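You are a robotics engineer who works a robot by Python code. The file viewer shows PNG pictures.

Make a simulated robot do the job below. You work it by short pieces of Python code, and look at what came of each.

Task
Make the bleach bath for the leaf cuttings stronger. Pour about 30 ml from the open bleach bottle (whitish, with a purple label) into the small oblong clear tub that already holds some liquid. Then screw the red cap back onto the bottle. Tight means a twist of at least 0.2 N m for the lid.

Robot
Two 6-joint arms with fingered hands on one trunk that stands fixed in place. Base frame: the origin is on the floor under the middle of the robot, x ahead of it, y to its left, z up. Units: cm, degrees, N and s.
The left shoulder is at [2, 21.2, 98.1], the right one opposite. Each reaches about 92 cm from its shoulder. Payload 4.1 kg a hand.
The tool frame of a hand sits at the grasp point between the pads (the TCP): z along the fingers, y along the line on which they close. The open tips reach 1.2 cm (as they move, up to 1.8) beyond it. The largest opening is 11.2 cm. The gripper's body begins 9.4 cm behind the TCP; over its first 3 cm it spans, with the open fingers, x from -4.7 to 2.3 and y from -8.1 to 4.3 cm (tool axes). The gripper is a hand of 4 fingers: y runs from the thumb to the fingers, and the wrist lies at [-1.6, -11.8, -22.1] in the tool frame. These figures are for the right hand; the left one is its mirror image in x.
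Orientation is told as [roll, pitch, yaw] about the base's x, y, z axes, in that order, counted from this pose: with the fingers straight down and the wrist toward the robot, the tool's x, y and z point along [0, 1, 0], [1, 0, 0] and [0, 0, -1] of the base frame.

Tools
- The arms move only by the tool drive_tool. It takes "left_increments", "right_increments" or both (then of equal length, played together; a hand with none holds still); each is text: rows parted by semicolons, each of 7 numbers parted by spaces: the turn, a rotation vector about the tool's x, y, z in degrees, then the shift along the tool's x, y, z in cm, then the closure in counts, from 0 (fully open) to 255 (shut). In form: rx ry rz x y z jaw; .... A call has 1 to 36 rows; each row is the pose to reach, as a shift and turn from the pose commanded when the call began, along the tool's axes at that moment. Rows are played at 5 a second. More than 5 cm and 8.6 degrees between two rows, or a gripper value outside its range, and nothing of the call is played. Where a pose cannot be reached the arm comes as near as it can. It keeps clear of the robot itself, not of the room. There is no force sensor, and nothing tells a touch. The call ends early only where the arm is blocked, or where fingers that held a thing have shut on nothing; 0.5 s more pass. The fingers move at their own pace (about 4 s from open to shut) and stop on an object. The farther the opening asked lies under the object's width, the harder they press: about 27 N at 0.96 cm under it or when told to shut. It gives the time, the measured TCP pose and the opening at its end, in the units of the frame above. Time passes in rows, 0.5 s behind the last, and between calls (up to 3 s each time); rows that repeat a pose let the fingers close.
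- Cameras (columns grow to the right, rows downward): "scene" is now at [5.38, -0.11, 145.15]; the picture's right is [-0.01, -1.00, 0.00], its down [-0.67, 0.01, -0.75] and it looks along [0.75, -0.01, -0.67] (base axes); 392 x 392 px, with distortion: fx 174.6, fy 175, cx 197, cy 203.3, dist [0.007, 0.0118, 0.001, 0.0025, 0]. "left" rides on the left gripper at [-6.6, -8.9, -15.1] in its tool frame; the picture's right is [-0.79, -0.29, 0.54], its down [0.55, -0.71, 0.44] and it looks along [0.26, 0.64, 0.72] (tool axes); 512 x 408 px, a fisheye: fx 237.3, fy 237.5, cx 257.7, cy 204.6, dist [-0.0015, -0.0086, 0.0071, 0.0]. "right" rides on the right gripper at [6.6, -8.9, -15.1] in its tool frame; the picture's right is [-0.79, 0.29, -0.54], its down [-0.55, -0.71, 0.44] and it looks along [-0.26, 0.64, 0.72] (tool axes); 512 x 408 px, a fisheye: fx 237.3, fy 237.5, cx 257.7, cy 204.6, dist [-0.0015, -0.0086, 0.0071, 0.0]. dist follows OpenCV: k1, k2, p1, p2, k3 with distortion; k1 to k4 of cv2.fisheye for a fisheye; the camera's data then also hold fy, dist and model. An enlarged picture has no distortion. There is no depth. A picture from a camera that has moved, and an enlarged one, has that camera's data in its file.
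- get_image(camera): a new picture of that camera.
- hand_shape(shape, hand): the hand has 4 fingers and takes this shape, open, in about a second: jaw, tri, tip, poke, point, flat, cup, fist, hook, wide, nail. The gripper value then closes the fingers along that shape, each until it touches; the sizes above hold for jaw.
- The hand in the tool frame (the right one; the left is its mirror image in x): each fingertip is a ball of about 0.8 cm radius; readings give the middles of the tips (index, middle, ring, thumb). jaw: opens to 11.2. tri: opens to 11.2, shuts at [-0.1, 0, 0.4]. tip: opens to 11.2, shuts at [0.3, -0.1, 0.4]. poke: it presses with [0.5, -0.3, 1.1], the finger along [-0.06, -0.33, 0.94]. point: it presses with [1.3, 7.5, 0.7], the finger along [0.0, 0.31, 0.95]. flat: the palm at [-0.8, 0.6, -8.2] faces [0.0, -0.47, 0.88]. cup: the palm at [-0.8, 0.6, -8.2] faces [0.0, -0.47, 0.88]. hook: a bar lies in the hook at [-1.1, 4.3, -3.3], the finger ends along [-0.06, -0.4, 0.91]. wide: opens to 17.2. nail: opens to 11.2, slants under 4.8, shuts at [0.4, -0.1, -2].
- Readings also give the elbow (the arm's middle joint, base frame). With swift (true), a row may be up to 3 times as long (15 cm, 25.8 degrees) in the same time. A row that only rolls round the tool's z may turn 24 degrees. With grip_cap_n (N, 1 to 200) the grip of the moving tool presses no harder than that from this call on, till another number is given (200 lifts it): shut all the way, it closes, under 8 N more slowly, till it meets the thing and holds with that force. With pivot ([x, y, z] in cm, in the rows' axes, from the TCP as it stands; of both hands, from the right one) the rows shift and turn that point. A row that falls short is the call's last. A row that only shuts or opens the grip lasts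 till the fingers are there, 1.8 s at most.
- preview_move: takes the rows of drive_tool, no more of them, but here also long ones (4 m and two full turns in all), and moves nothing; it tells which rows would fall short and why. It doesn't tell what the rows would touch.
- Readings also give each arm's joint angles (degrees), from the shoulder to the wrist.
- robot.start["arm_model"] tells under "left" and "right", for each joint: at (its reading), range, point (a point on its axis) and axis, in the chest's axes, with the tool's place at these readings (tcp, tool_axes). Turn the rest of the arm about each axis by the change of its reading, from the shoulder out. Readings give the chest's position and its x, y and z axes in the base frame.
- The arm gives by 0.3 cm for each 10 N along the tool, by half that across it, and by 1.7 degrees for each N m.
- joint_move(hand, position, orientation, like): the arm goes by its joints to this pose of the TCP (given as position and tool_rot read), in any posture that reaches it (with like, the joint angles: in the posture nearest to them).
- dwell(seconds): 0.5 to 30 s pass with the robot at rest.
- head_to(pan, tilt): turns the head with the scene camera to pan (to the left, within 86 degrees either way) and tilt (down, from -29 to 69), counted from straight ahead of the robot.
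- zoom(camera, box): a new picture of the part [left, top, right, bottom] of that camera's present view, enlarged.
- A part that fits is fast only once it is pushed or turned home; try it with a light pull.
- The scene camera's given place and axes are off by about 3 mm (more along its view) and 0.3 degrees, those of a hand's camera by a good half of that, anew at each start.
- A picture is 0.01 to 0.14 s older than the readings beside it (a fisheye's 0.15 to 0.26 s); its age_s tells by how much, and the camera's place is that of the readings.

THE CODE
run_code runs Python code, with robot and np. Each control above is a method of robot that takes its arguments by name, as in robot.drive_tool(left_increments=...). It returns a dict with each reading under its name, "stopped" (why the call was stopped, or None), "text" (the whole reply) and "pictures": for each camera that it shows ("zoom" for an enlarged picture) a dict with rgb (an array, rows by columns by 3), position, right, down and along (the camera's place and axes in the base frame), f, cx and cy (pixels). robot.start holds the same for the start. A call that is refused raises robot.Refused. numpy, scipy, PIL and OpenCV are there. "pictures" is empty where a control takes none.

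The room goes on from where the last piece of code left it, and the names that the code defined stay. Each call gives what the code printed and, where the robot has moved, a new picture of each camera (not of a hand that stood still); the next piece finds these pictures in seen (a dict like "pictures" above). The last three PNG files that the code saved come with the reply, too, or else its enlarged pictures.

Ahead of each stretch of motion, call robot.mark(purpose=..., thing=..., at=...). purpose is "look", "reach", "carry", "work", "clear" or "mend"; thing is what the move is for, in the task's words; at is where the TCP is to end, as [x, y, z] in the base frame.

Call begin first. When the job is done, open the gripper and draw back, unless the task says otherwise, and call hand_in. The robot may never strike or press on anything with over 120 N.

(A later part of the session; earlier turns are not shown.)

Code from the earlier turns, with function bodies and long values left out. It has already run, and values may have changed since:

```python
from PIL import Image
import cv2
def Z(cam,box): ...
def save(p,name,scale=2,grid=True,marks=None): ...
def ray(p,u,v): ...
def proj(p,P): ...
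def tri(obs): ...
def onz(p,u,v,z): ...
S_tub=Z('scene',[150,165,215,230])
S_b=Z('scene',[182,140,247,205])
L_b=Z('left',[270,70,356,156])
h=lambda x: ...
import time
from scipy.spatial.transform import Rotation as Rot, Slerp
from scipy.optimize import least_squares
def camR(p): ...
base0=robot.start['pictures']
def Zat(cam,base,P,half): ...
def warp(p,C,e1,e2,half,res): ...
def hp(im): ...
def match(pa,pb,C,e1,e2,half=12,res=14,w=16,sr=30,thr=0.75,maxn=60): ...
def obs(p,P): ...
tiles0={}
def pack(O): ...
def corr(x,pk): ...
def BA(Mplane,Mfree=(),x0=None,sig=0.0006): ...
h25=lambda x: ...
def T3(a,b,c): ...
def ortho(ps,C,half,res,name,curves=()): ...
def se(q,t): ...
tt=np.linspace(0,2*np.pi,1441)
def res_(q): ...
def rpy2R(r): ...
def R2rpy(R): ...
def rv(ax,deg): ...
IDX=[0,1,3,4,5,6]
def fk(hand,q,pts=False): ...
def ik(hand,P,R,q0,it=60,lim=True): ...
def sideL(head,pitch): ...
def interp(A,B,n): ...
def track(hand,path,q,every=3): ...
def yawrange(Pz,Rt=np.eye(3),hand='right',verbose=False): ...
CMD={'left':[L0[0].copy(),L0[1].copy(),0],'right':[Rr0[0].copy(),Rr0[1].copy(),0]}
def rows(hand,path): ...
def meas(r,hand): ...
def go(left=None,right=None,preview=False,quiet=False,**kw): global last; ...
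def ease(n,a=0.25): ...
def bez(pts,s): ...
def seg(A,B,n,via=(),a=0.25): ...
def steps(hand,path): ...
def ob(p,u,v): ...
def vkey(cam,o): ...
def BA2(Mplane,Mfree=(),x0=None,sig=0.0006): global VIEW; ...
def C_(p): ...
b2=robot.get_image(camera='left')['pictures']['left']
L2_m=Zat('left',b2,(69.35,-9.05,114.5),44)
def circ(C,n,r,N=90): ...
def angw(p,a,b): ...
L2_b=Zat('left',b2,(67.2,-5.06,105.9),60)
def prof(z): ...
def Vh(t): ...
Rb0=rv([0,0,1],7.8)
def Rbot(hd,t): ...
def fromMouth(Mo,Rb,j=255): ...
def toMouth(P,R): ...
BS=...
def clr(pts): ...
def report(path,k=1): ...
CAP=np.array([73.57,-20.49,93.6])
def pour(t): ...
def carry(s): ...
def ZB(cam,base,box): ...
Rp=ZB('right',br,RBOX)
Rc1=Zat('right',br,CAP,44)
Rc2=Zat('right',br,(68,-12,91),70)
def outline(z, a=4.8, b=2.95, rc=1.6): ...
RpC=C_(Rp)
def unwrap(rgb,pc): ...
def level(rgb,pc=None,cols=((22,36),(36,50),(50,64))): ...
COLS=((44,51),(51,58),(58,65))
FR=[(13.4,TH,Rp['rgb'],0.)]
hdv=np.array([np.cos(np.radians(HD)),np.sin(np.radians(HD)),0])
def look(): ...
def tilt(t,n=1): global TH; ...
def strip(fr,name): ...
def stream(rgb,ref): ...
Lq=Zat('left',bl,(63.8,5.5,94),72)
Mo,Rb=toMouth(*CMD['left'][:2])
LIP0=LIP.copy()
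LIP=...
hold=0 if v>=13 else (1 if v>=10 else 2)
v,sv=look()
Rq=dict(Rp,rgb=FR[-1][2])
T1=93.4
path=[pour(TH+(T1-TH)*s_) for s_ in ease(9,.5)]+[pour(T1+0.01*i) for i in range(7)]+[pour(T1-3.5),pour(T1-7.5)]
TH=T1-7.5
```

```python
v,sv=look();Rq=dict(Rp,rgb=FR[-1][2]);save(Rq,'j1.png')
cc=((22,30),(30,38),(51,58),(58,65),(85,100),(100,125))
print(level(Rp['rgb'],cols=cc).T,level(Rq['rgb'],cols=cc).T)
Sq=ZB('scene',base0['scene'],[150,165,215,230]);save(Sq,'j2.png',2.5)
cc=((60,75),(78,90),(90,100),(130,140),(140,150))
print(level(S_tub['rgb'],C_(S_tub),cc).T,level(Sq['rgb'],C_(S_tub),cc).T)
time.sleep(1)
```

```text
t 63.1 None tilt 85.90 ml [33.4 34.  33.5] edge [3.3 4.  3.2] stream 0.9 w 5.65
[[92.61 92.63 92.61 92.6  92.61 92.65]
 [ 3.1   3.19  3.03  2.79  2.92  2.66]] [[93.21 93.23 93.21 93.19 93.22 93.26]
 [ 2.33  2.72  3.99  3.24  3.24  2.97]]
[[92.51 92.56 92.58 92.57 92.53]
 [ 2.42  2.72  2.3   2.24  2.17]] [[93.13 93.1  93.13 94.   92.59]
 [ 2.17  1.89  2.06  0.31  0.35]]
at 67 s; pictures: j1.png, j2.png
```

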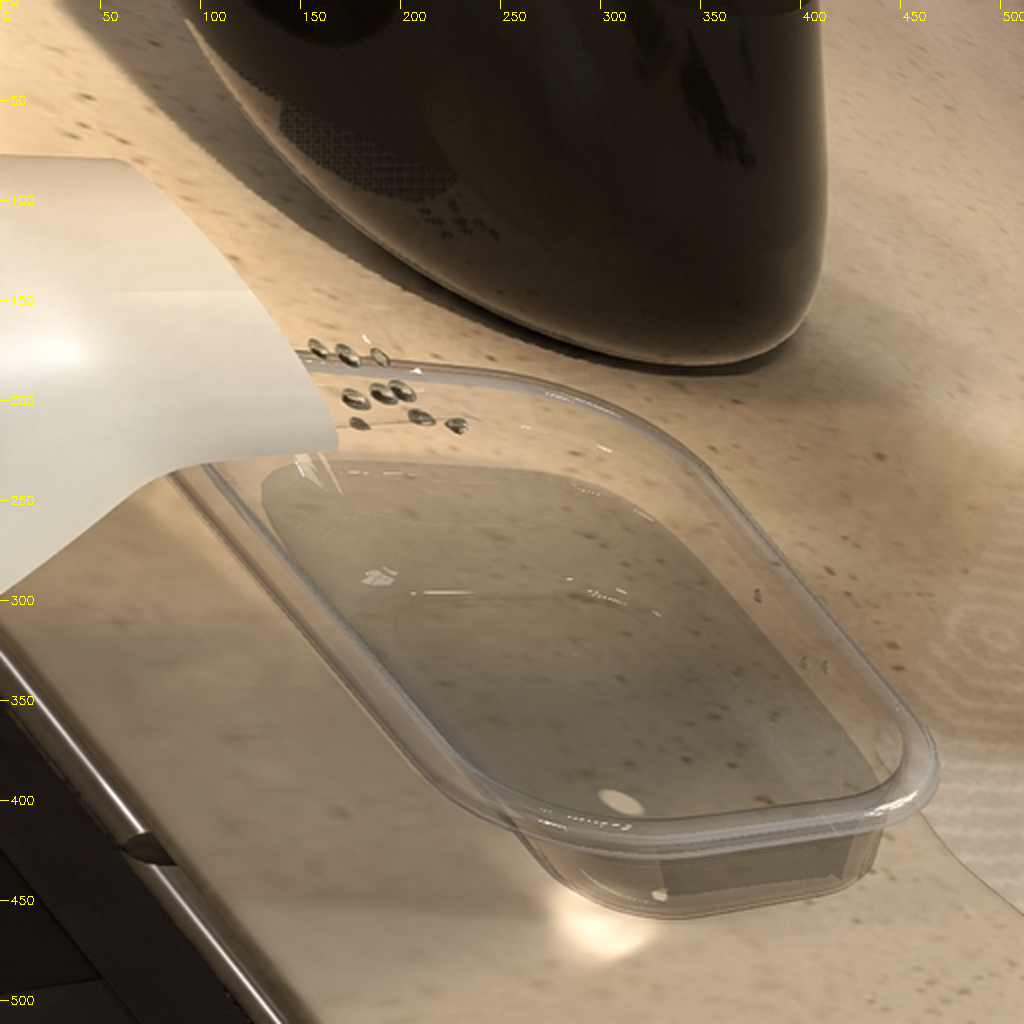

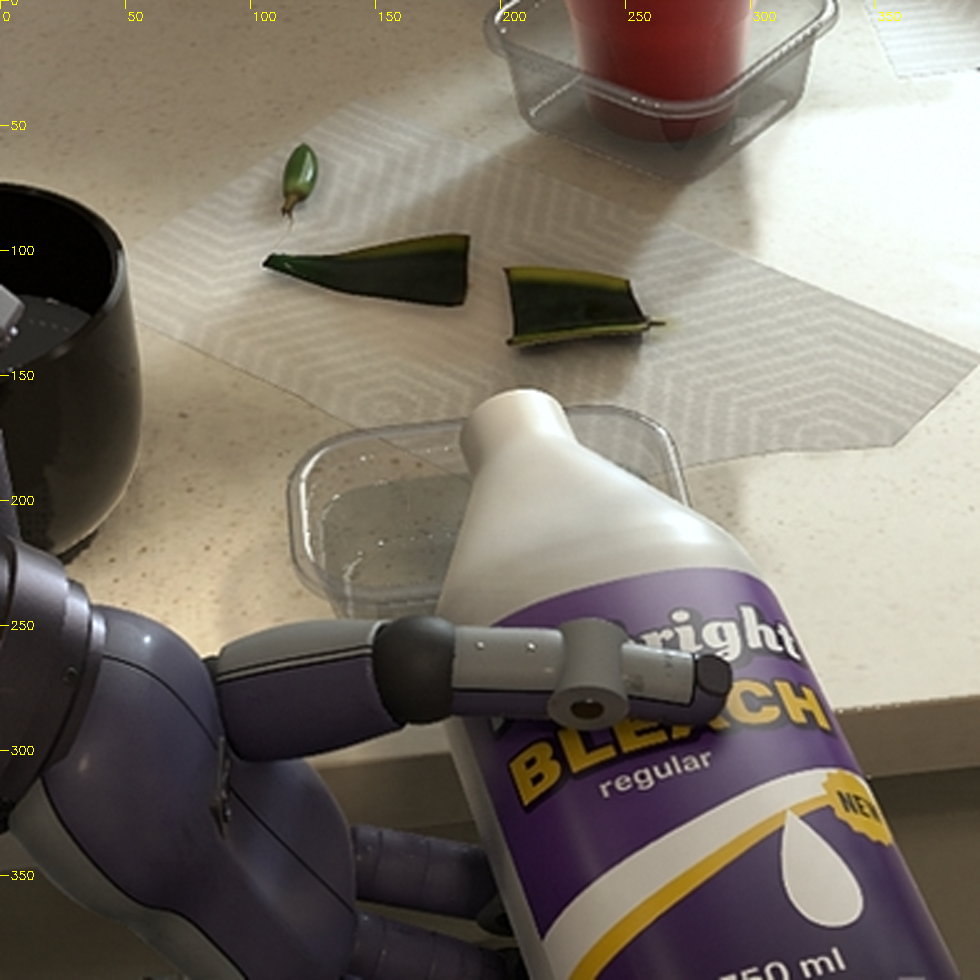

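```python
print(last['right_fingertips'],last['right_position'],last['right_tool_rot'],CMD['right'][0])
def redmask(rgb):
    f=rgb.astype(float);return ((f[...,0]>1.55*f[...,1])&(f[...,0]>1.5*f[...,2])&(f[...,1]<1.35*f[...,2]+8)&(f[...,0]>35)).astype(np.uint8)
def capcontour(p,P):
    m=redmask(p['rgb']);cs,_=cv2.findContours(m,cv2.RETR_EXTERNAL,cv2.CHAIN_APPROX_NONE);uv=proj(C_(p),P)[0]
    c=min([c for c in cs if len(c)>60],key=lambda c:np.linalg.norm(c[:,0].mean(0)-uv));return cv2.convexHull(c)[:,0].astype(float)
DIRS=np.stack([np.cos(tt[:-1:40]),np.sin(tt[:-1:40])])
def capmodel(C,r,H,n=(0,0,1)):
    n=np.array(n,float);return np.vstack([circ(C,n,r),circ(C+n*(H-.25),n,r-.03),circ(C+n*H,n,r-.25)])
views=[S_b,L_b,Rc1,Rc2,tiles0[(75,-20,91.5)]['right']]
sup=[(capcontour(p,CAP-[0,0,1.3])@DIRS).max(0)+.5 for p in views];vc=[C_(p) for p in views]
s_=least_squares(lambda q:np.concatenate([(proj(p,capmodel(q[:3],q[3],q[4]))@DIRS).max(0)-s for p,s in zip(vc,sup)]),[73.5,-20.5,90.9,1.75,2.6],loss='soft_l1')
print(s_.x,np.abs(s_.fun).mean());CAPF=s_.x
save(Rc1,'k1.png',marks=proj(C_(Rc1),capmodel(CAPF[:3],*CAPF[3:])[::3]))
for Pz in [(47,-11,105),(45,-10,103),(45,-10,100),(43,-9,101),(45,-13,101)]:
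    print(Pz,yawrange(Pz))
    for hd in (7.8,-5,-15):
        T=fromMouth(np.array(Pz)-[0,0,2],Rbot(hd,0));q=track('left',interp(CMD['left'],T,12),last['left_joint angles'],0);print('   ',hd,q[IDX].round(0),fk('left',q,True)[2][[2,4]].round(0).tolist())
time.sleep(1)
```

```text
[[0.99, 3.89, 0.55], [-1.05, 3.91, 0.36], [-3.2, 3.9, 0.02], [0.0, -3.9, 0.43]] [71.4, -21.51, 100.84] [0.0, 0.0, 30.2] [ 71.5 -21.5 101. ]
[ 73.65 -20.48  90.8    1.77   2.84] 4.833725378535828
(47, -11, 105) [(140, [-20.0, 44.0, 47.0, 15.0, 113.0, -112.0], 12), (-115, [-37.0, 44.0, 69.0, -31.0, 114.0, 155.0], 5)]
    7.8 [  -8.   54.  129.  149.   67. -115.] [[34.0, 23.0, 118.0], [32.0, 9.0, 93.0]]
    -5 [  -6.   52.  117.  127.   55. -101.] [[34.0, 25.0, 118.0], [37.0, 12.0, 93.0]]
    -15 [ -6.  53. 107. 109.  52. -85.] [[34.0, 25.0, 118.0], [41.0, 13.0, 93.0]]
(45, -10, 103) [(155, [-23.0, 44.0, 54.0, 11.0, 113.0, -124.0], 13), (-125, [-37.0, 44.0, 71.0, -24.0, 114.0, 167.0], 5)]
    7.8 [  -6.   57.  132.  148.   73. -119.] [[35.0, 24.0, 115.0], [30.0, 10.0, 91.0]]
    -5 [  -3.   55.  121.  128.   60. -107.] [[34.0, 26.0, 116.0], [35.0, 13.0, 91.0]]
    -15 [ -3.  54. 111. 111.  54. -91.] [[34.0, 26.0, 116.0], [39.0, 14.0, 91.0]]
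(45, -10, 100) [(175, [-26.0, 47.0, 57.0, 4.0, 115.0, -142.0], 16), (-130, [-36.0, 45.0, 73.0, -22.0, 111.0, 172.0], 4)]
    7.8 [  -4.   62.  130.  147.   76. -122.] [[37.0, 24.0, 112.0], [30.0, 10.0, 88.0]]
    -5 [  -1.   59.  119.  128.   62. -110.] [[36.0, 26.0, 113.0], [35.0, 13.0, 88.0]]
    -15 [ -2.  59. 110. 111.  56. -95.] [[36.0, 26.0, 114.0], [39.0, 14.0, 88.0]]
(43, -9, 101) [(185, [-30.0, 45.0, 62.0, 1.0, 115.0, -149.0], 15), (-125, [-39.0, 42.0, 78.0, -22.0, 109.0, 171.0], 4)]
    7.8 [  -3.   61.  136.  146.   79. -124.] [[36.0, 25.0, 113.0], [28.0, 11.0, 89.0]]
    -5 [  -0.   57.  125.  128.   63. -112.] [[35.0, 27.0, 114.0], [33.0, 14.0, 89.0]]
    -15 [ -1.  56. 115. 112.  57. -98.] [[35.0, 27.0, 115.0], [37.0, 15.0, 89.0]]
(45, -13, 101) [(170, [-22.0, 45.0, 58.0, 4.0, 115.0, -140.0], 15), (-130, [-34.0, 42.0, 76.0, -24.0, 110.0, 170.0], 5)]
    7.8 [  -9.   62.  130.  152.   75. -120.] [[36.0, 21.0, 113.0], [30.0, 7.0, 89.0]]
    -5 [  -6.   60.  119.  132.   61. -109.] [[36.0, 23.0, 114.0], [35.0, 10.0, 89.0]]
    -15 [ -6.  59. 109. 115.  55. -95.] [[36.0, 23.0, 114.0], [39.0, 11.0, 89.0]]
at 67 s; pictures: k1.png
```

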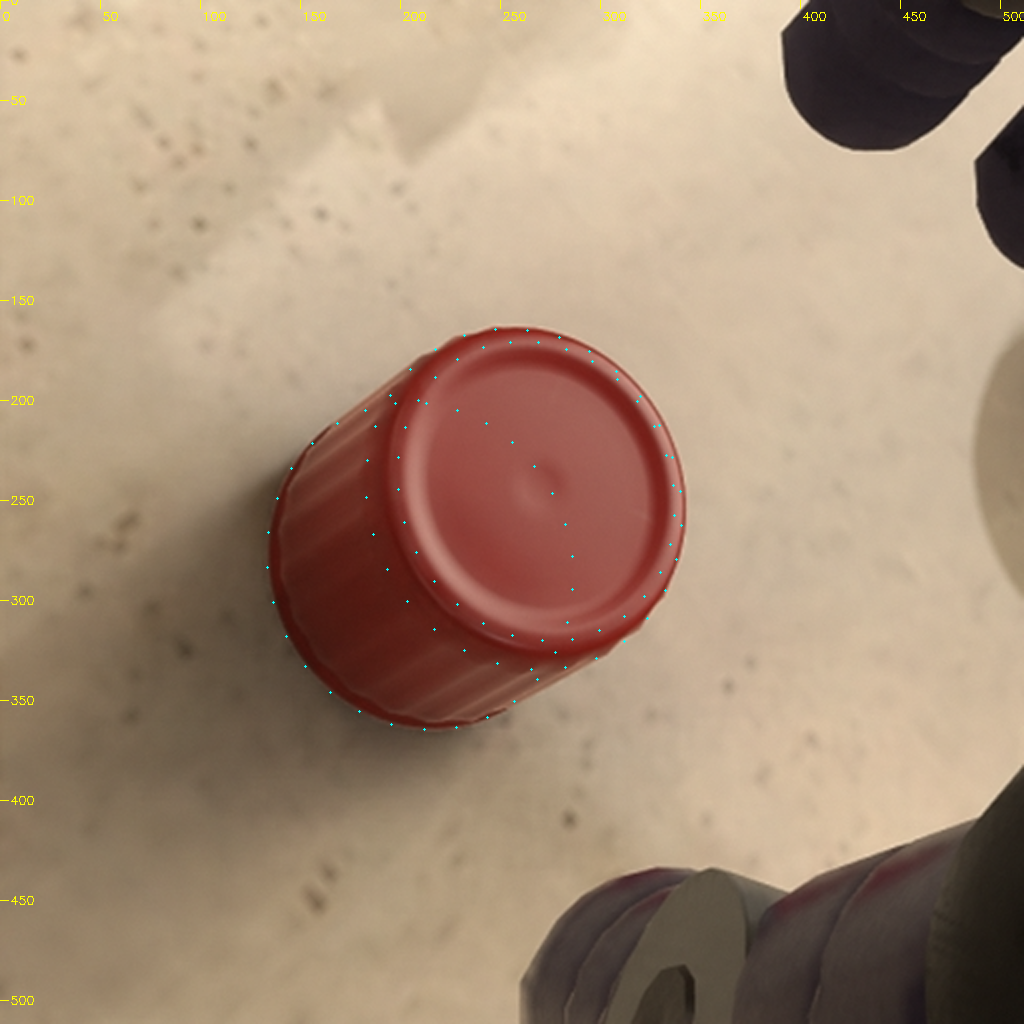

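```python
MC=np.array([46,-12,99.5]);HC=-10
TL_=fromMouth(MC,Rbot(HC,0));N=20
A=CMD['left'];sl=Slerp([0,1],Rot.from_matrix([A[1],TL_[1]]))
pL=[(bez([A[0],A[0]+[-1,-1,-2],TL_[0]],s),sl(min(s,1)).as_matrix(),255) for s in ease(N,.3)]
report(pL,3);track('left',[p[:2] for p in pL],last['left_joint angles'],4)
Rcap=rpy2R([0,0,30]);GC=np.array([73.65,-20.48,92.9])+Rcap@[0.1,-0.08,0]
pR=seg(CMD['right'],(GC,Rcap,115),9,via=[GC+[0,0,4.5]],a=.45)
pR+=[(GC,Rcap,255)]*(N-len(pR))
print(steps('left',pL),steps('right',pR))
pv=go(left=pL,right=pR,preview=True)
assert 'every row is in reach' in pv['text']
robot.mark(purpose='reach',thing='red cap (left hand rights the bleach bottle)',at=GC.tolist())
r=go(left=pL,right=pR);print(r['right_fingertips'])
br=robot.get_image(camera='right')['pictures']['right'];Rc3=Zat('right',br,CAP-[0,0,1.3],50)
save(Rc3,'l1.png',marks=proj(C_(Rc3),capmodel(CAPF[:3],*CAPF[3:])[::3]))
Sc3=Zat('scene',base0['scene'],CAP,33);save(Sc3,'l2.png',2.5,marks=proj(C_(Sc3),capmodel(CAPF[:3],*CAPF[3:])[::6]));time.sleep(1)
```

```text
0 [61.7  4.2 99.5] tilt 85 bottle [ 5.7 10.9  2.8] hand [5.7 7.9 8.3]
3 [ 61.3   3.3 101.1] tilt 76 bottle [ 6.2 11.2  4.1] hand [4.6 7.6 7.2]
6 [ 59.6   1.1 103.2] tilt 60 bottle [ 6.8 10.9  5.8] hand [3.4 6.9 5.8]
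9 [ 56.8  -1.8 104.2] tilt 43 bottle [7.1 9.8 7.4] hand [2.8 5.5 5.2]
12 [ 53.1  -5.3 103.7] tilt 27 bottle [7.7 8.6 9.4] hand [2.9 3.7 5.5]
15 [ 48.9  -9.2 101.7] tilt 11 bottle [ 9.   8.1 12.5] hand [3.8 2.7 6.7]
18 [ 46.2 -11.8  99.7] tilt 1 bottle [10.3  8.3 14.7] hand [4.4 2.4 7.5]
3 [48.5 -0.2 97.7] [-10.  30. 103.  48.  41.  56.] e0.00 d7 elb [ 23.  28. 128.] wr [ 44.  22. 109.]
7 [47.9 -2.  95.7] [ -9.  32. 108.  68.  33.  14.] e0.00 d12 elb [ 25.  28. 127.] wr [ 41.  20. 106.]
11 [47.2 -5.1 92.5] [ -5.  39. 113.  98.  36. -40.] e0.00 d14 elb [ 28.  28. 124.] wr [ 39.  18. 100.]
15 [46.4 -9.5 88.3] [ -4.  51. 114. 117.  49. -84.] e0.00 d9 elb [ 33.  26. 118.] wr [38. 14. 93.]
19 [ 46.  -12.1  85.8] [  -5.   58.  112.  121.   56. -100.] e0.00 d1 elb [ 35.  24. 115.] wr [38. 11. 90.]
(np.float64(1.61), np.float64(5.7)) (np.float64(1.38), np.float64(0.0))
every row is in reach
left fingertips at the last pose, as now bent (base frame): [[49.5, -13.4, 86.5], [49.7, -13.0, 84.5], [49.8, -12.1, 82.6], [42.0, -11.7, 85.7]]
right fingertips at the last pose, as now bent (base frame): [[76.4, -17.5, 92.4], [77.5, -19.3, 92.5], [78.5, -21.2, 92.9], [70.2, -22.3, 92.5]]
t 71.2 left [ 46.02 -12.13  85.66] err [ 0.05 -0.01 -0.14] [0.23 0.16 0.2 ] w 5.65 q [-4.7, 57.9, 0.0, 112.5, 121.6, 55.8, -99.8]
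t 71.2 right [ 73.44 -20.35  92.87] err [-0.09  0.08 -0.03] [0.  0.  0.2] w 2.17 q [-5.4, 57.9, 0.0, 37.1, -2.7, 53.7, -29.5]
[[0.81, 1.96, 0.5], [-1.09, 1.86, 0.38], [-2.91, 1.33, 0.0], [0.06, -2.35, 0.34]]
at 71 s; pictures: scene, right, left, l1.png, l2.png
```

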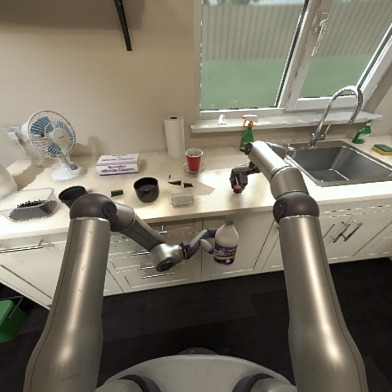

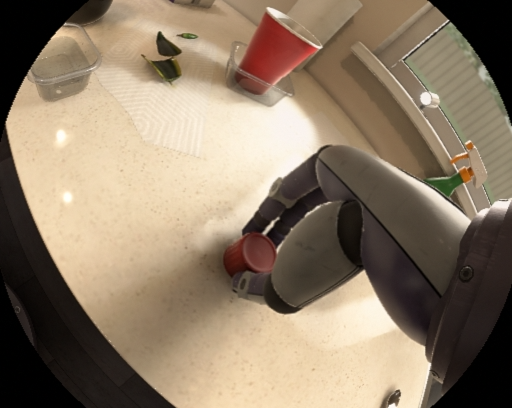

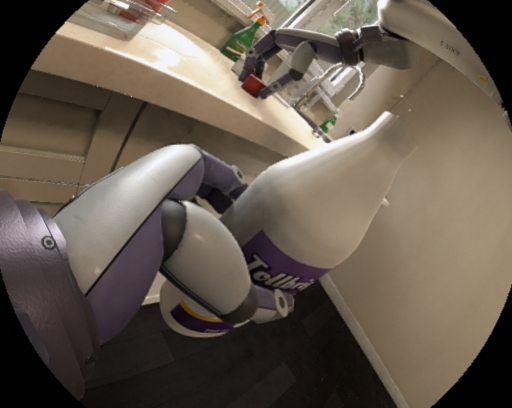

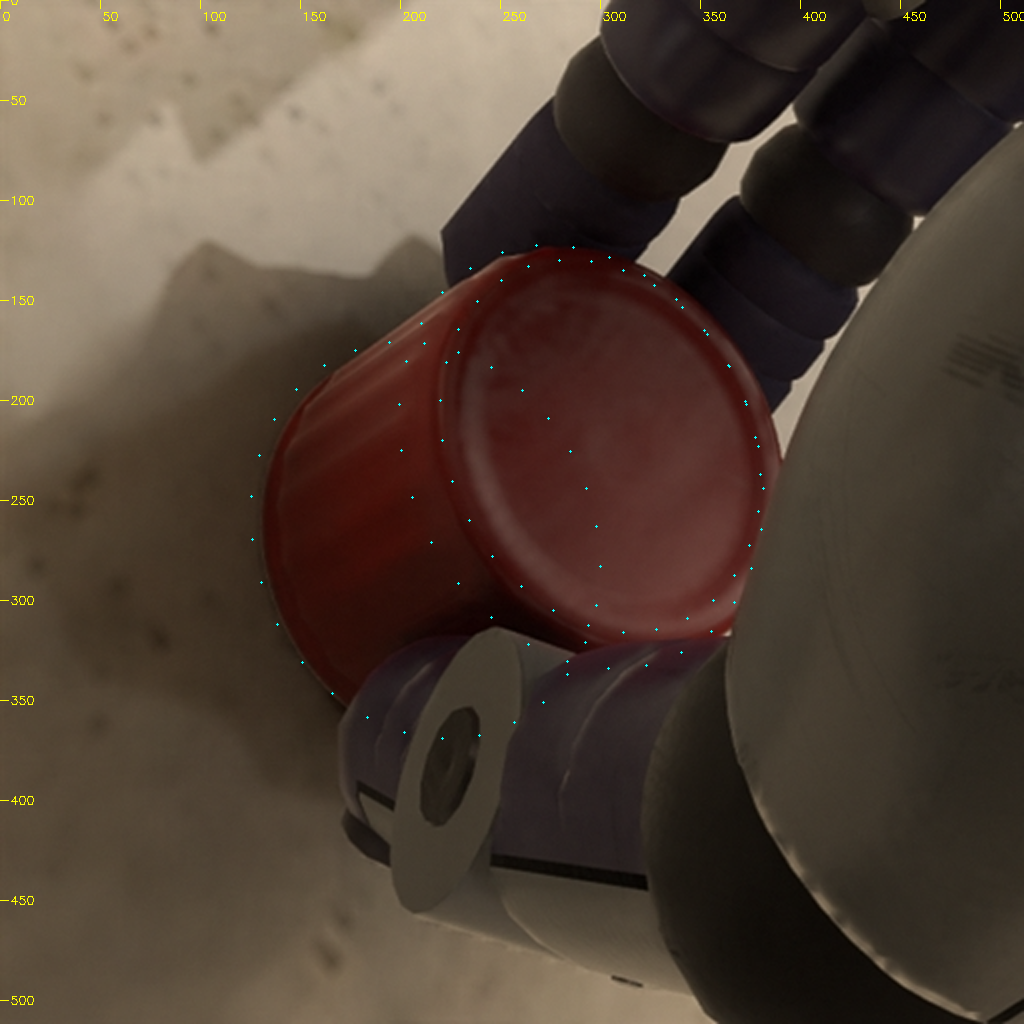

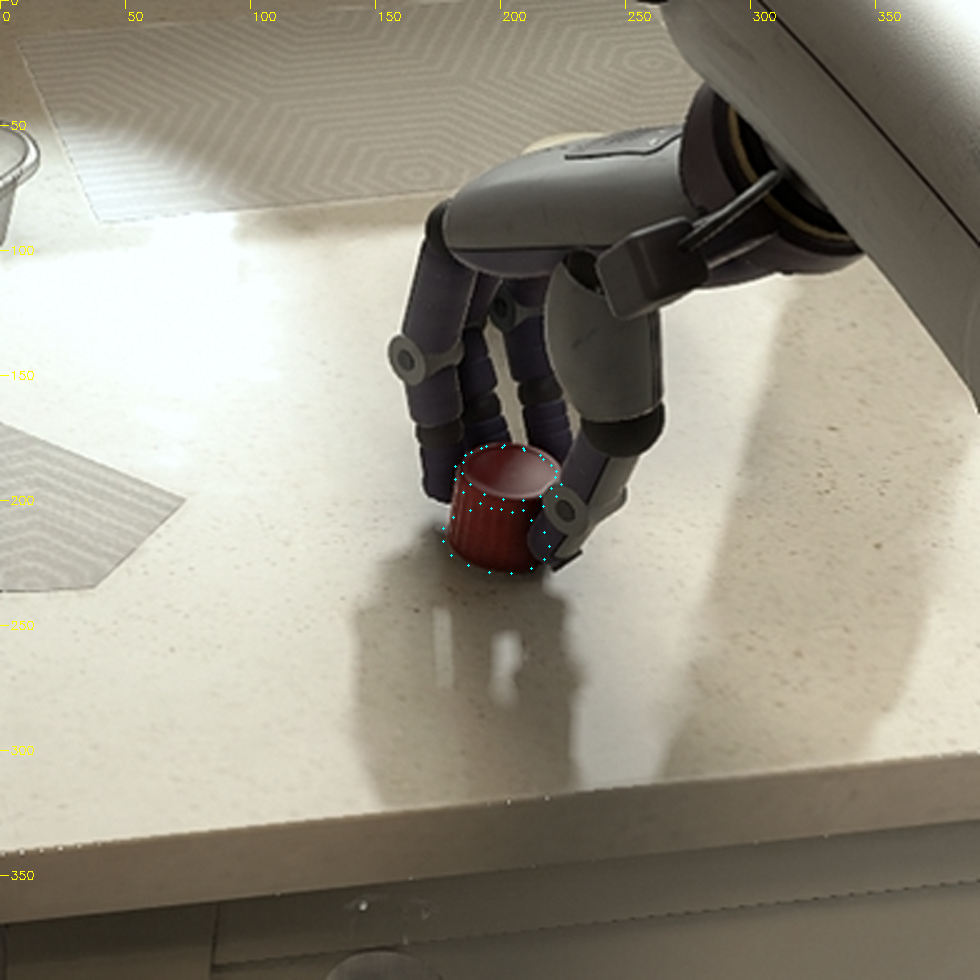

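```python
Y0=145;captool=np.array([-0.15,-0.03,2.05])
Rt=rpy2R([0,0,Y0]);PT_=MC+[0,0,3.4]-Rt@captool
A=CMD['right'];N=23;pR=[]
for s in ease(N,.28):
    pR.append((bez([A[0],A[0]+[-1,0,12],PT_+[8,-4,2.5],PT_],s),rpy2R([0,0,30+(Y0-30)*s**1.25]),255))
print(steps('right',pR));track('right',[p[:2] for p in pR],last['right_joint angles'],2)
pv=go(right=pR,preview=True)
assert 'every row is in reach' in pv['text']
robot.mark(purpose='carry',thing='red cap onto the bleach bottle',at=PT_.tolist())
r=go(right=pR);print(r['right_fingertips'],r['left_position'],r['left_tool_rot'])
def shots(P=None):
    P=MC+[0,0,2.5] if P is None else P
    br=robot.get_image(camera='right')['pictures']['right'];bl=robot.get_image(camera='left')['pictures']['left']
    return Zat('left',bl,P,70),Zat('right',br,P,52),Zat('scene',base0['scene'],P,33)
V1=shots()
def show(V,name,Mo,Cb,nb=(0,0,1),nc=(0,0,1)):
    for i,p in enumerate(V): save(p,'%s%d.png'%(name,i),2 if i<2 else 2.6,marks=proj(C_(p),np.vstack([capmodel(Cb,1.77,2.8,nc)[::5],circ(Mo,nb,1.48,24)])))
    time.sleep(1.2)
show(V1,'m',MC,PT_+Rt@captool)
```

```text
(np.float64(2.07), np.float64(7.35))
1 [ 73.4 -20.4  93.8] [ -6.  58.  34.  -2.  57. -31.] e0.00 d2 elb [ 35. -24. 115.] wr [ 64. -28. 116.]
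3 [ 72.7 -20.3  96.2] [ -6.  61.  22.   1.  68. -36.] e0.00 d8 elb [ 36. -23. 113.] wr [ 64. -29. 118.]
5 [ 71. -20.  99.] [ -6.  64.   9.   5.  81. -44.] e0.77 d4 elb [ 37. -22. 111.] wr [ 63. -29. 121.]
7 [ 68.4 -19.3 101.4] [ -6.  61.   9.   9.  89. -52.] e1.12 d4 elb [ 36. -23. 113.] wr [ 62. -30. 123.]
9 [ 65.1 -18.5 103.3] [ -7.  59.   9.  13.  97. -61.] e1.07 d4 elb [ 36. -23. 114.] wr [ 61. -30. 125.]
11 [ 61.4 -17.5 104.6] [ -8.  59.   7.  16. 106. -69.] e0.75 d5 elb [ 35. -22. 115.] wr [ 61. -29. 127.]
13 [ 57.5 -16.4 105.5] [-10.  60.   2.  19. 115. -76.] e1.30 d4 elb [ 36. -21. 114.] wr [ 61. -28. 127.]
15 [ 53.6 -15.1 105.8] [-27. 118.   2.  28. 115.  34.] e71.49 d8 elb [30. -1. 83.] wr [54.  9. 73.]
17 [ 50.  -13.9 105.7] [-27. 118.   2.  38. 115.  28.] e70.35 d7 elb [30. -1. 83.] wr [54. 10. 72.]
19 [ 47.4 -12.8 105.3] [-26. 118.   2.  48. 115.   9.] e65.66 d9 elb [30. -1. 83.] wr [53. 10. 71.]
21 [ 46.  -12.2 105. ] [-26. 118.   2.  50. 115.   0.] e63.69 d3 elb [30. -1. 83.] wr [53. 11. 72.]
22 [ 45.9 -12.1 105. ] [-27. 118.   2.  51. 115.  -1.] e63.46 d1 elb [30. -1. 83.] wr [53. 11. 72.]
right hand would fall short: row 6, 7, 8, 9, 10, 11, 12, 13 (row 6: the arm is stretched; short by 1.7 cm and 5.0 degrees; another posture of the arm reaches the last pose)
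right fingertips at the last pose, as now bent (base frame): [[43.8, -11.6, 104.4], [44.9, -10.1, 104.5], [46.5, -9.0, 104.9], [47.8, -13.5, 104.6]]
Traceback (most recent call last):
  File "code31", line 9, in <module>
    assert 'every row is in reach' in pv['text']
           ^^^^^^^^^^^^^^^^^^^^^^^^^^^^^^^^^^^^^
AssertionError
at 71 s; pictures: scene
```

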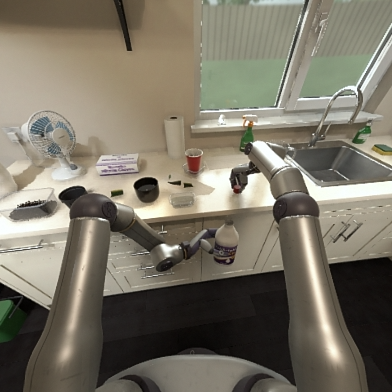

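```python
Y0=142
Rt=rpy2R([0,0,Y0]);PT_=MC+[0,0,3.3]-Rt@captool
A=CMD['right'];N=25
sp=np.r_[ease(N-3,.35),1,1,1];sy=np.r_[np.zeros(4),ease(N-4,.3)]
pR=[(bez([A[0],A[0]+[-2,0,8],PT_+[9,-5,1.5],PT_],a),rpy2R([0,0,30+(Y0-30)*b]),255) for a,b in zip(sp,sy)]
print(steps('right',pR));track('right',[p[:2] for p in pR],last['right_joint angles'],2)
pv=go(right=pR,preview=True)
assert 'every row is in reach' in pv['text']
robot.mark(purpose='carry',thing='red cap onto the bleach bottle',at=PT_.tolist())
r=go(right=pR);print(r['right_fingertips'],r['left_position'],r['left_tool_rot'])
def shots(P=None):
    P=MC+[0,0,2.5] if P is None else P
    br=robot.get_image(camera='right')['pictures']['right'];bl=robot.get_image(camera='left')['pictures']['left']
    return Zat('left',bl,P,70),Zat('right',br,P,52),Zat('scene',base0['scene'],P,33)
V1=shots()
def show(V,name,Mo,Cb,nb=(0,0,1),nc=(0,0,1)):
    for i,p in enumerate(V): save(p,'%s%d.png'%(name,i),2 if i<2 else 2.6,marks=proj(C_(p),np.vstack([capmodel(Cb,1.77,2.8,nc)[::5],circ(Mo,nb,1.48,24)])))
    time.sleep(1.2)
show(V1,'m',MC,PT_+Rt@captool)
```

```text
(np.float64(2.28), np.float64(6.81))
1 [ 73.4 -20.4  93.5] [ -6.  57.  37.  -3.  54. -29.] e0.00 d0 elb [ 35. -24. 115.] wr [ 64. -28. 116.]
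3 [ 72.6 -20.3  95.1] [ -6.  55.  40.  -3.  54. -28.] e0.00 d2 elb [ 34. -24. 117.] wr [ 63. -28. 117.]
5 [ 70.8 -20.1  97.3] [ -7.  51.  43.  -2.  56. -31.] e0.00 d3 elb [ 33. -25. 119.] wr [ 62. -28. 119.]
7 [ 67.9 -19.5  99.6] [ -7.  47.  45.   3.  61. -41.] e0.00 d5 elb [ 32. -25. 121.] wr [ 60. -29. 122.]
9 [ 64.3 -18.6 101.6] [ -7.  44.  46.   9.  69. -53.] e0.00 d6 elb [ 30. -26. 122.] wr [ 59. -29. 124.]
11 [ 60.3 -17.6 103.2] [ -8.  41.  48.  13.  77. -65.] e0.00 d5 elb [ 29. -26. 123.] wr [ 58. -29. 125.]
13 [ 56.  -16.3 104.3] [-10.  38.  52.  16.  83. -75.] e0.00 d5 elb [ 27. -26. 125.] wr [ 56. -28. 126.]
15 [ 51.9 -14.9 105. ] [-12.  36.  56.  17.  89. -84.] e0.00 d5 elb [ 26. -26. 126.] wr [ 55. -26. 127.]
17 [ 48.6 -13.5 105.1] [-15.  35.  59.  18.  94. -93.] e0.00 d4 elb [ 25. -25. 127.] wr [ 54. -24. 127.]
19 [ 46.6 -12.5 104.9] [ -17.   36.   59.   17.  100. -102.] e0.00 d4 elb [ 26. -24. 127.] wr [ 54. -21. 127.]
21 [ 45.9 -12.1 104.8] [ -19.   39.   56.   16.  107. -110.] e0.00 d4 elb [ 27. -23. 126.] wr [ 55. -19. 127.]
23 [ 45.9 -12.1 104.8] [ -19.   41.   53.   14.  111. -114.] e0.01 d2 elb [ 28. -22. 125.] wr [ 56. -18. 127.]
24 [ 45.9 -12.1 104.8] [ -20.   41.   52.   14.  112. -115.] e0.00 d1 elb [ 28. -21. 125.] wr [ 56. -18. 127.]
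every row is in reach
right fingertips at the last pose, as now bent (base frame): [[43.8, -11.5, 104.3], [45.0, -10.1, 104.4], [46.6, -9.0, 104.8], [47.8, -13.6, 104.5]]
t 76.4 right [ 45.75 -12.2  104.85] err [-0.13 -0.1   0.  ] [-0.04 -0.22  0.1 ] w 2.14 q [-19.6, 40.8, 0.0, 52.8, 14.0, 111.3, -115.1]
[[0.81, 1.96, 0.5], [-1.09, 1.86, 0.38], [-2.91, 1.33, 0.0], [0.06, -2.35, 0.34]] [46.01, -12.13, 85.68] [-75.9, 0.2, -9.8]
at 76 s; pictures: scene, right, m0.png, m1.png, m2.png
```

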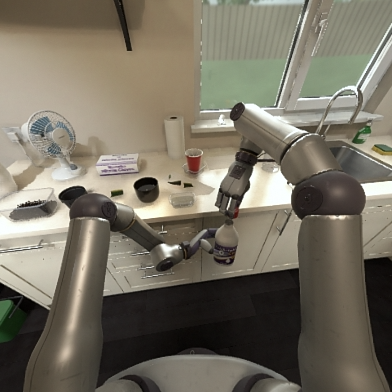

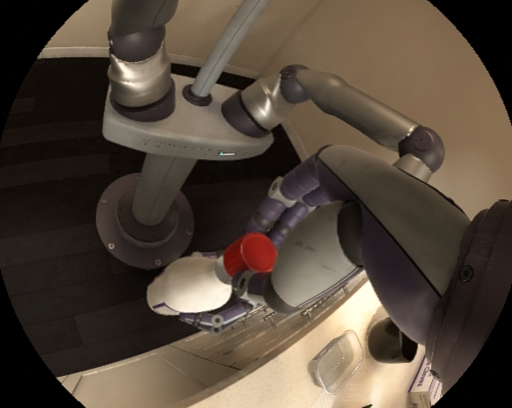

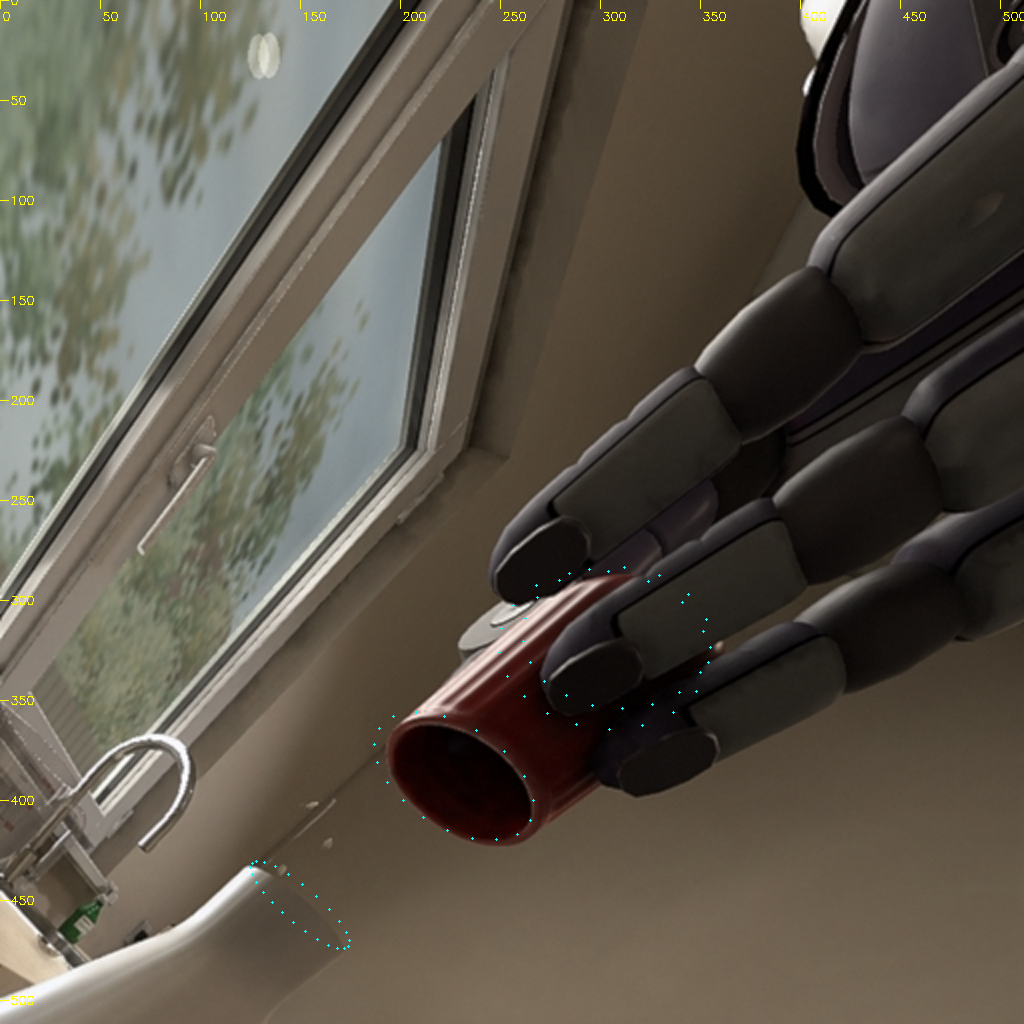

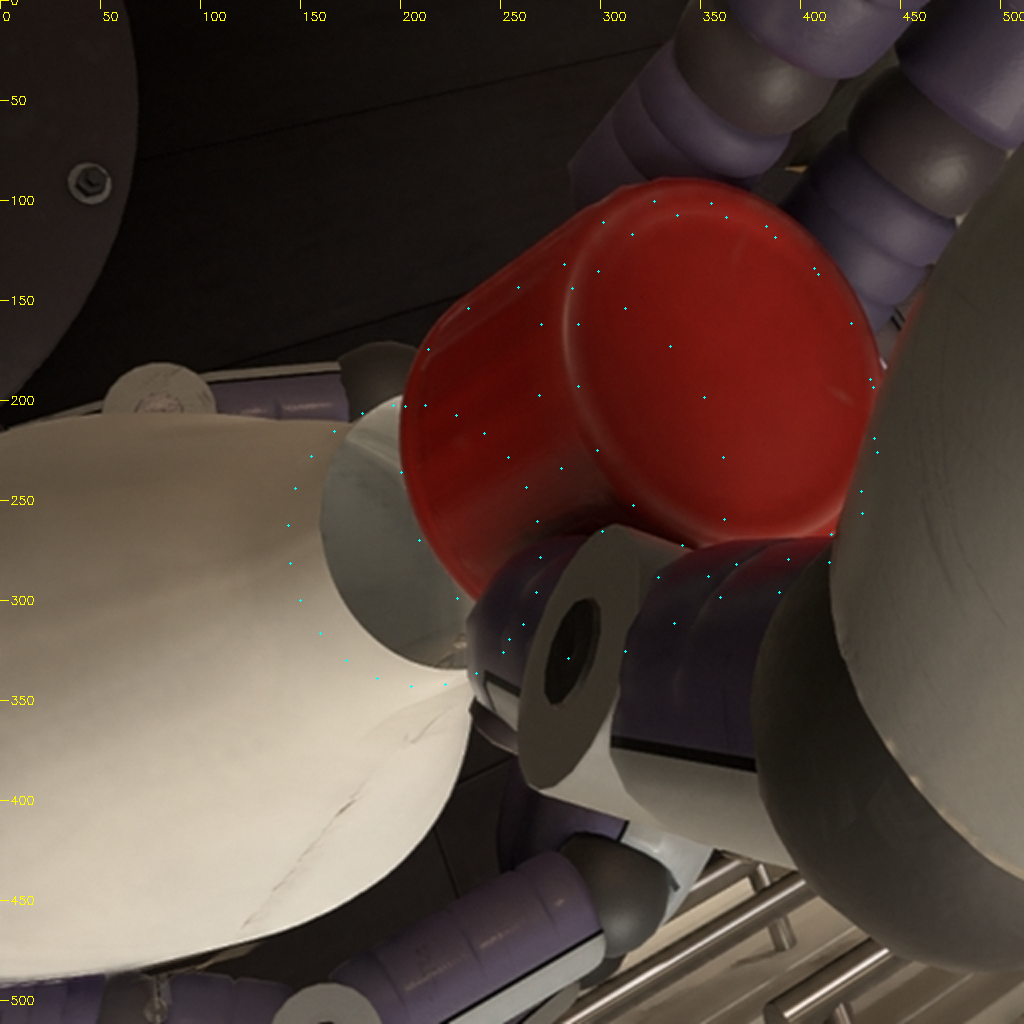

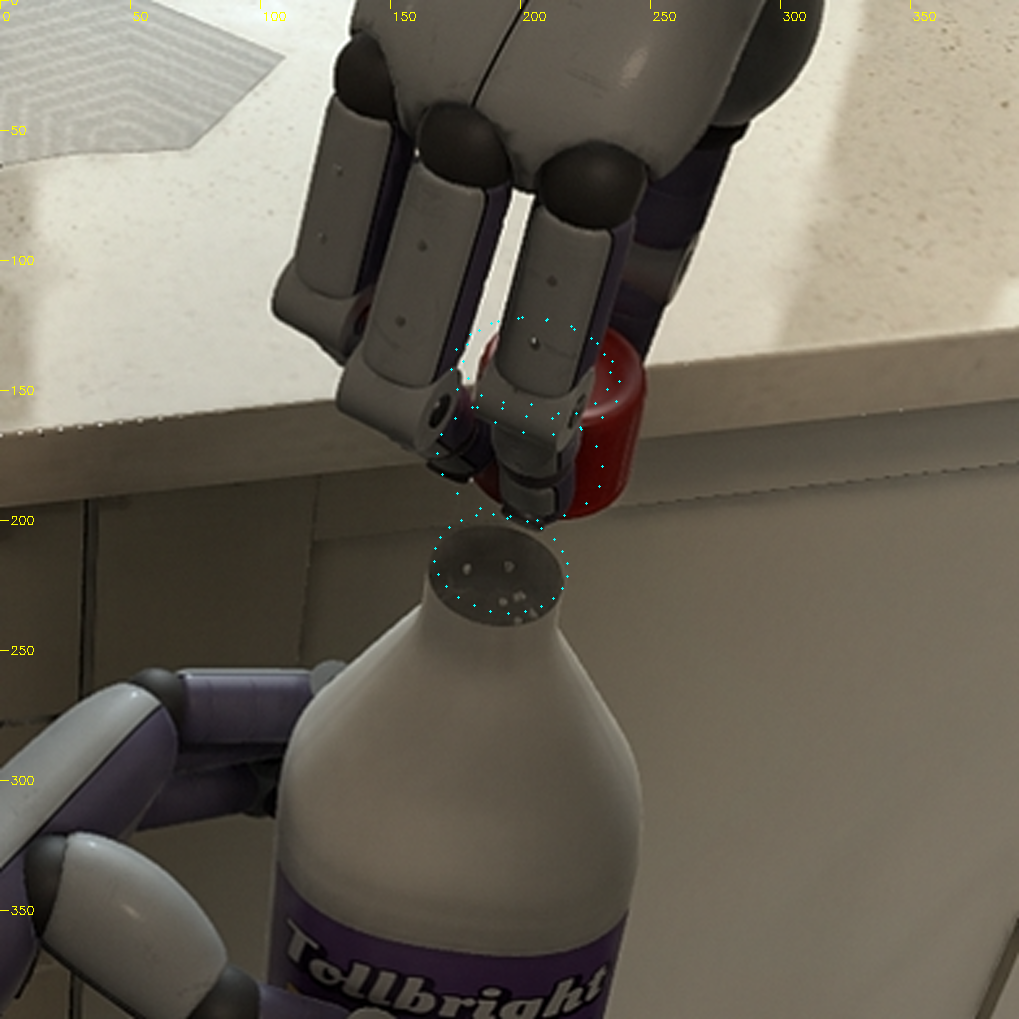

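```python
bl=robot.get_image(camera='left')['pictures']['left']
LBOX=[362,62,462,162]
V1=(ZB('left',bl,LBOX),V1[1],V1[2])
def bright(p,g=.6): return dict(p,rgb=(255*(p['rgb']/255.)**g).astype(np.uint8))
save(bright(V1[0]),'n1.png')
u,v=proj(b2,(67.2,-5.06,105.9))[0];L3_b=ZB('left',bl,[int(u)-60,int(v)-60,int(u)+60,int(v)+60])
u,v=proj(b2,(69.35,-9.05,114.5))[0];L3_m=ZB('left',bl,[int(u)-44,int(v)-44,int(u)+44,int(v)+44])
Image.fromarray(np.vstack([np.hstack([L2_b['rgb'],L3_b['rgb']]),np.hstack([L2_m['rgb'],L3_m['rgb']])])).save('n2.png');time.sleep(1.2)
```

```text
at 76 s; pictures: n1.png, n2.png
```

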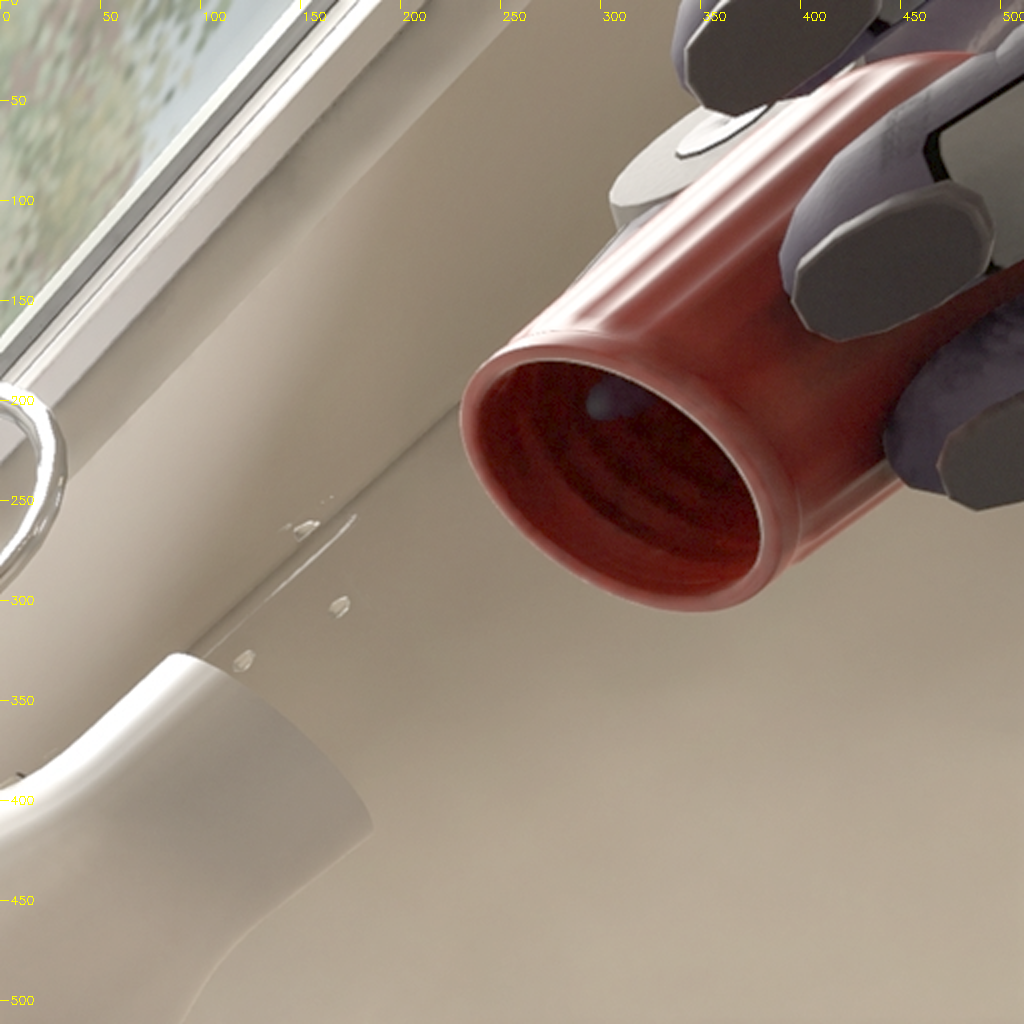

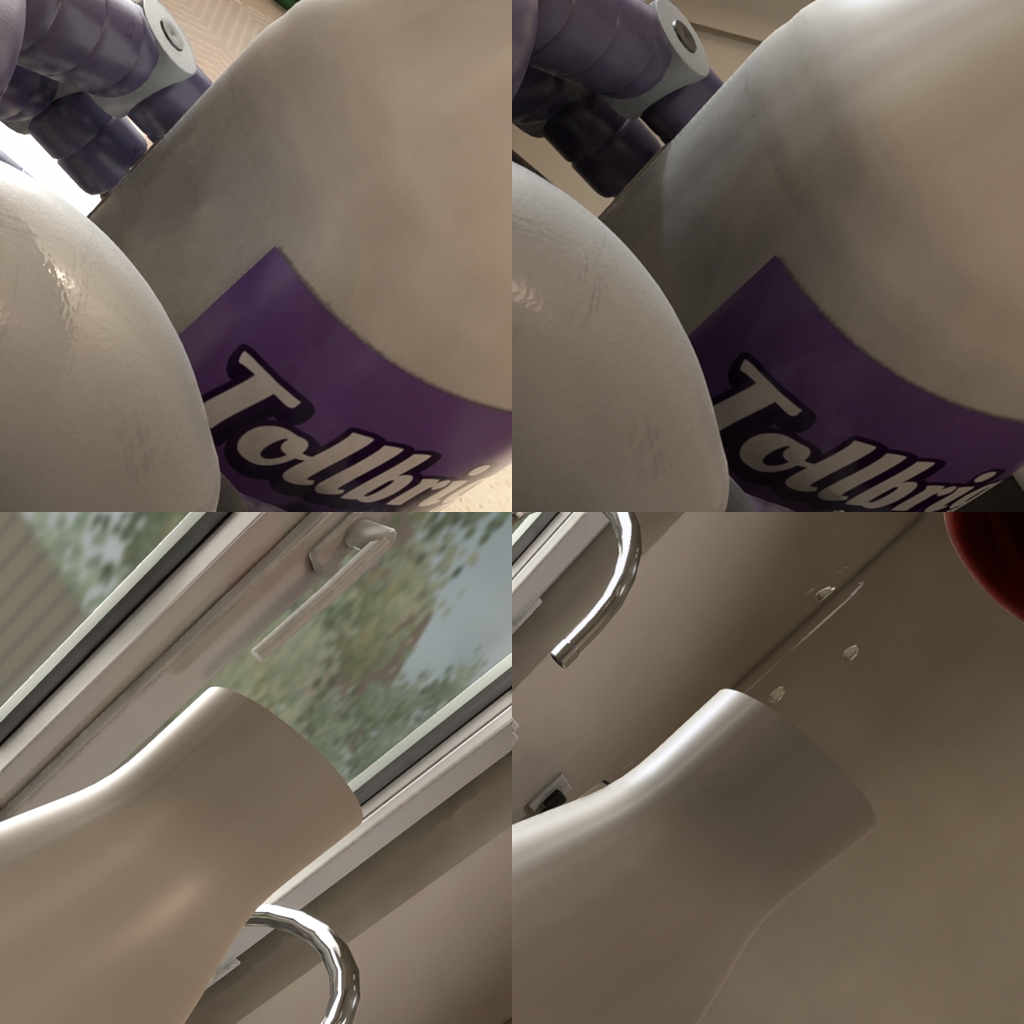

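```python
def px(l,s): return (np.array(l,float)+.5)/s-.5
capS=[px([(461,410),(466,450),(490,497),(530,542),(590,585),(650,607),(700,611),(745,600),(775,575),(475,378),(500,352),(560,300),(680,192),(760,125),(800,562),(850,527),(900,490),(880,60),(940,52)],2),
px([(400,440),(405,385),(420,347),(440,317),(410,505),(440,562),(475,600),(500,272),(560,228),(620,187),(680,177),(740,186),(800,220),(850,280),(878,350)],2),
px([(615,329),(638,352),(647,385),(637,440),(625,490),(600,511),(575,518),(478,483),(495,503),(482,360),(492,340)],2.6)]
moS=[px([(168,658),(190,654),(230,672),(280,708),(330,757),(365,805),(373,828)],2),px([(395,397),(360,415),(333,455),(321,520),(330,575),(360,628),(400,658),(440,669),(465,668)],2),
px([(429,570),(440,540),(480,526),(530,538),(558,565),(563,595),(545,619),(505,626),(460,613),(436,592)],2.6)]
from scipy.spatial import ConvexHull
def hd_(uv,pts): e=ConvexHull(uv).equations;return (pts@e[:,:2].T+e[:,2]).max(1)
VC=[C_(p) for p in V1]
def rs(q):
    r=[];n=np.r_[q[6:8],1];n/=np.linalg.norm(n)
    for i,p in enumerate(VC):
        o=q[10+3*i:13+3*i]
        r+=[hd_(proj(p,capmodel(q[3:6]+o,q[8],2.8,n)),capS[i]),hd_(proj(p,circ(q[:3]+o,(0,0,1),q[9])),moS[i])]
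    return np.r_[np.concatenate(r),q[10:]/.15,(q[8]-1.77)/.03,(q[9]-1.48)/.03]
s_=least_squares(rs,np.r_[MC,MC+[0,0,3.3],0,0,1.77,1.48,np.zeros(9)]);q=s_.x
print('mouth',q[:3],'cap',q[3:6],'d',q[3:6]-q[:3],'tilt',np.degrees(q[6:8]),q[8:10],q[10:],np.abs(s_.fun).mean())
print('cap bottom in cmd tool',CMD['right'][1].T@(q[3:6]-CMD['right'][0]),'via right cam',meas(last,'right')[1].T@(q[3:6]+q[13:16]-meas(last,'right')[0]),'axis in tool',CMD['right'][1].T@np.r_[q[6:8],1])
print('FK',fk('right',last['right_joint angles'])[0],fk('left',last['left_joint angles'])[0],CMD['right'][0],CMD['left'][0])
Q1=q.copy()
Sb3=Zat('scene',base0['scene'],MC-[0,0,11],36)
Rbn=Rbot(HC,0)
save(bright(Sb3),'o1.png',2.6,marks=proj(C_(Sb3),q[:3]+q[16:19]+np.vstack([(np.array([(67.22,-5.06,105.94),(67.19,-5.03,93.27),(66.25,-11.2,98.08)])-[69.35,-9.05,115.46])@Rb0,BS[25:50],BS[450:475]])@Rbn.T));time.sleep(1.2)
```

```text
mouth [ 45.8  -11.74  99.44] cap [ 45.84 -12.3  103.14] d [ 0.04 -0.56  3.71] tilt [-0.51 -2.58] [1.76 1.5 ] [ 0.01  0.06 -0.19  0.12  0.08  0.2  -0.12 -0.14 -0.  ] 0.6117471389154165
cap bottom in cmd tool [ 0.19 -0.09  1.71] via right cam [-0.1  -0.17  1.51] axis in tool [ 0.04 -0.02 -1.  ]
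FK [ 45.89 -12.21 104.78] [ 46.07 -12.09  85.72] [ 45.88 -12.1  104.85] [ 45.97 -12.12  85.8 ]
at 76 s; pictures: o1.png
```

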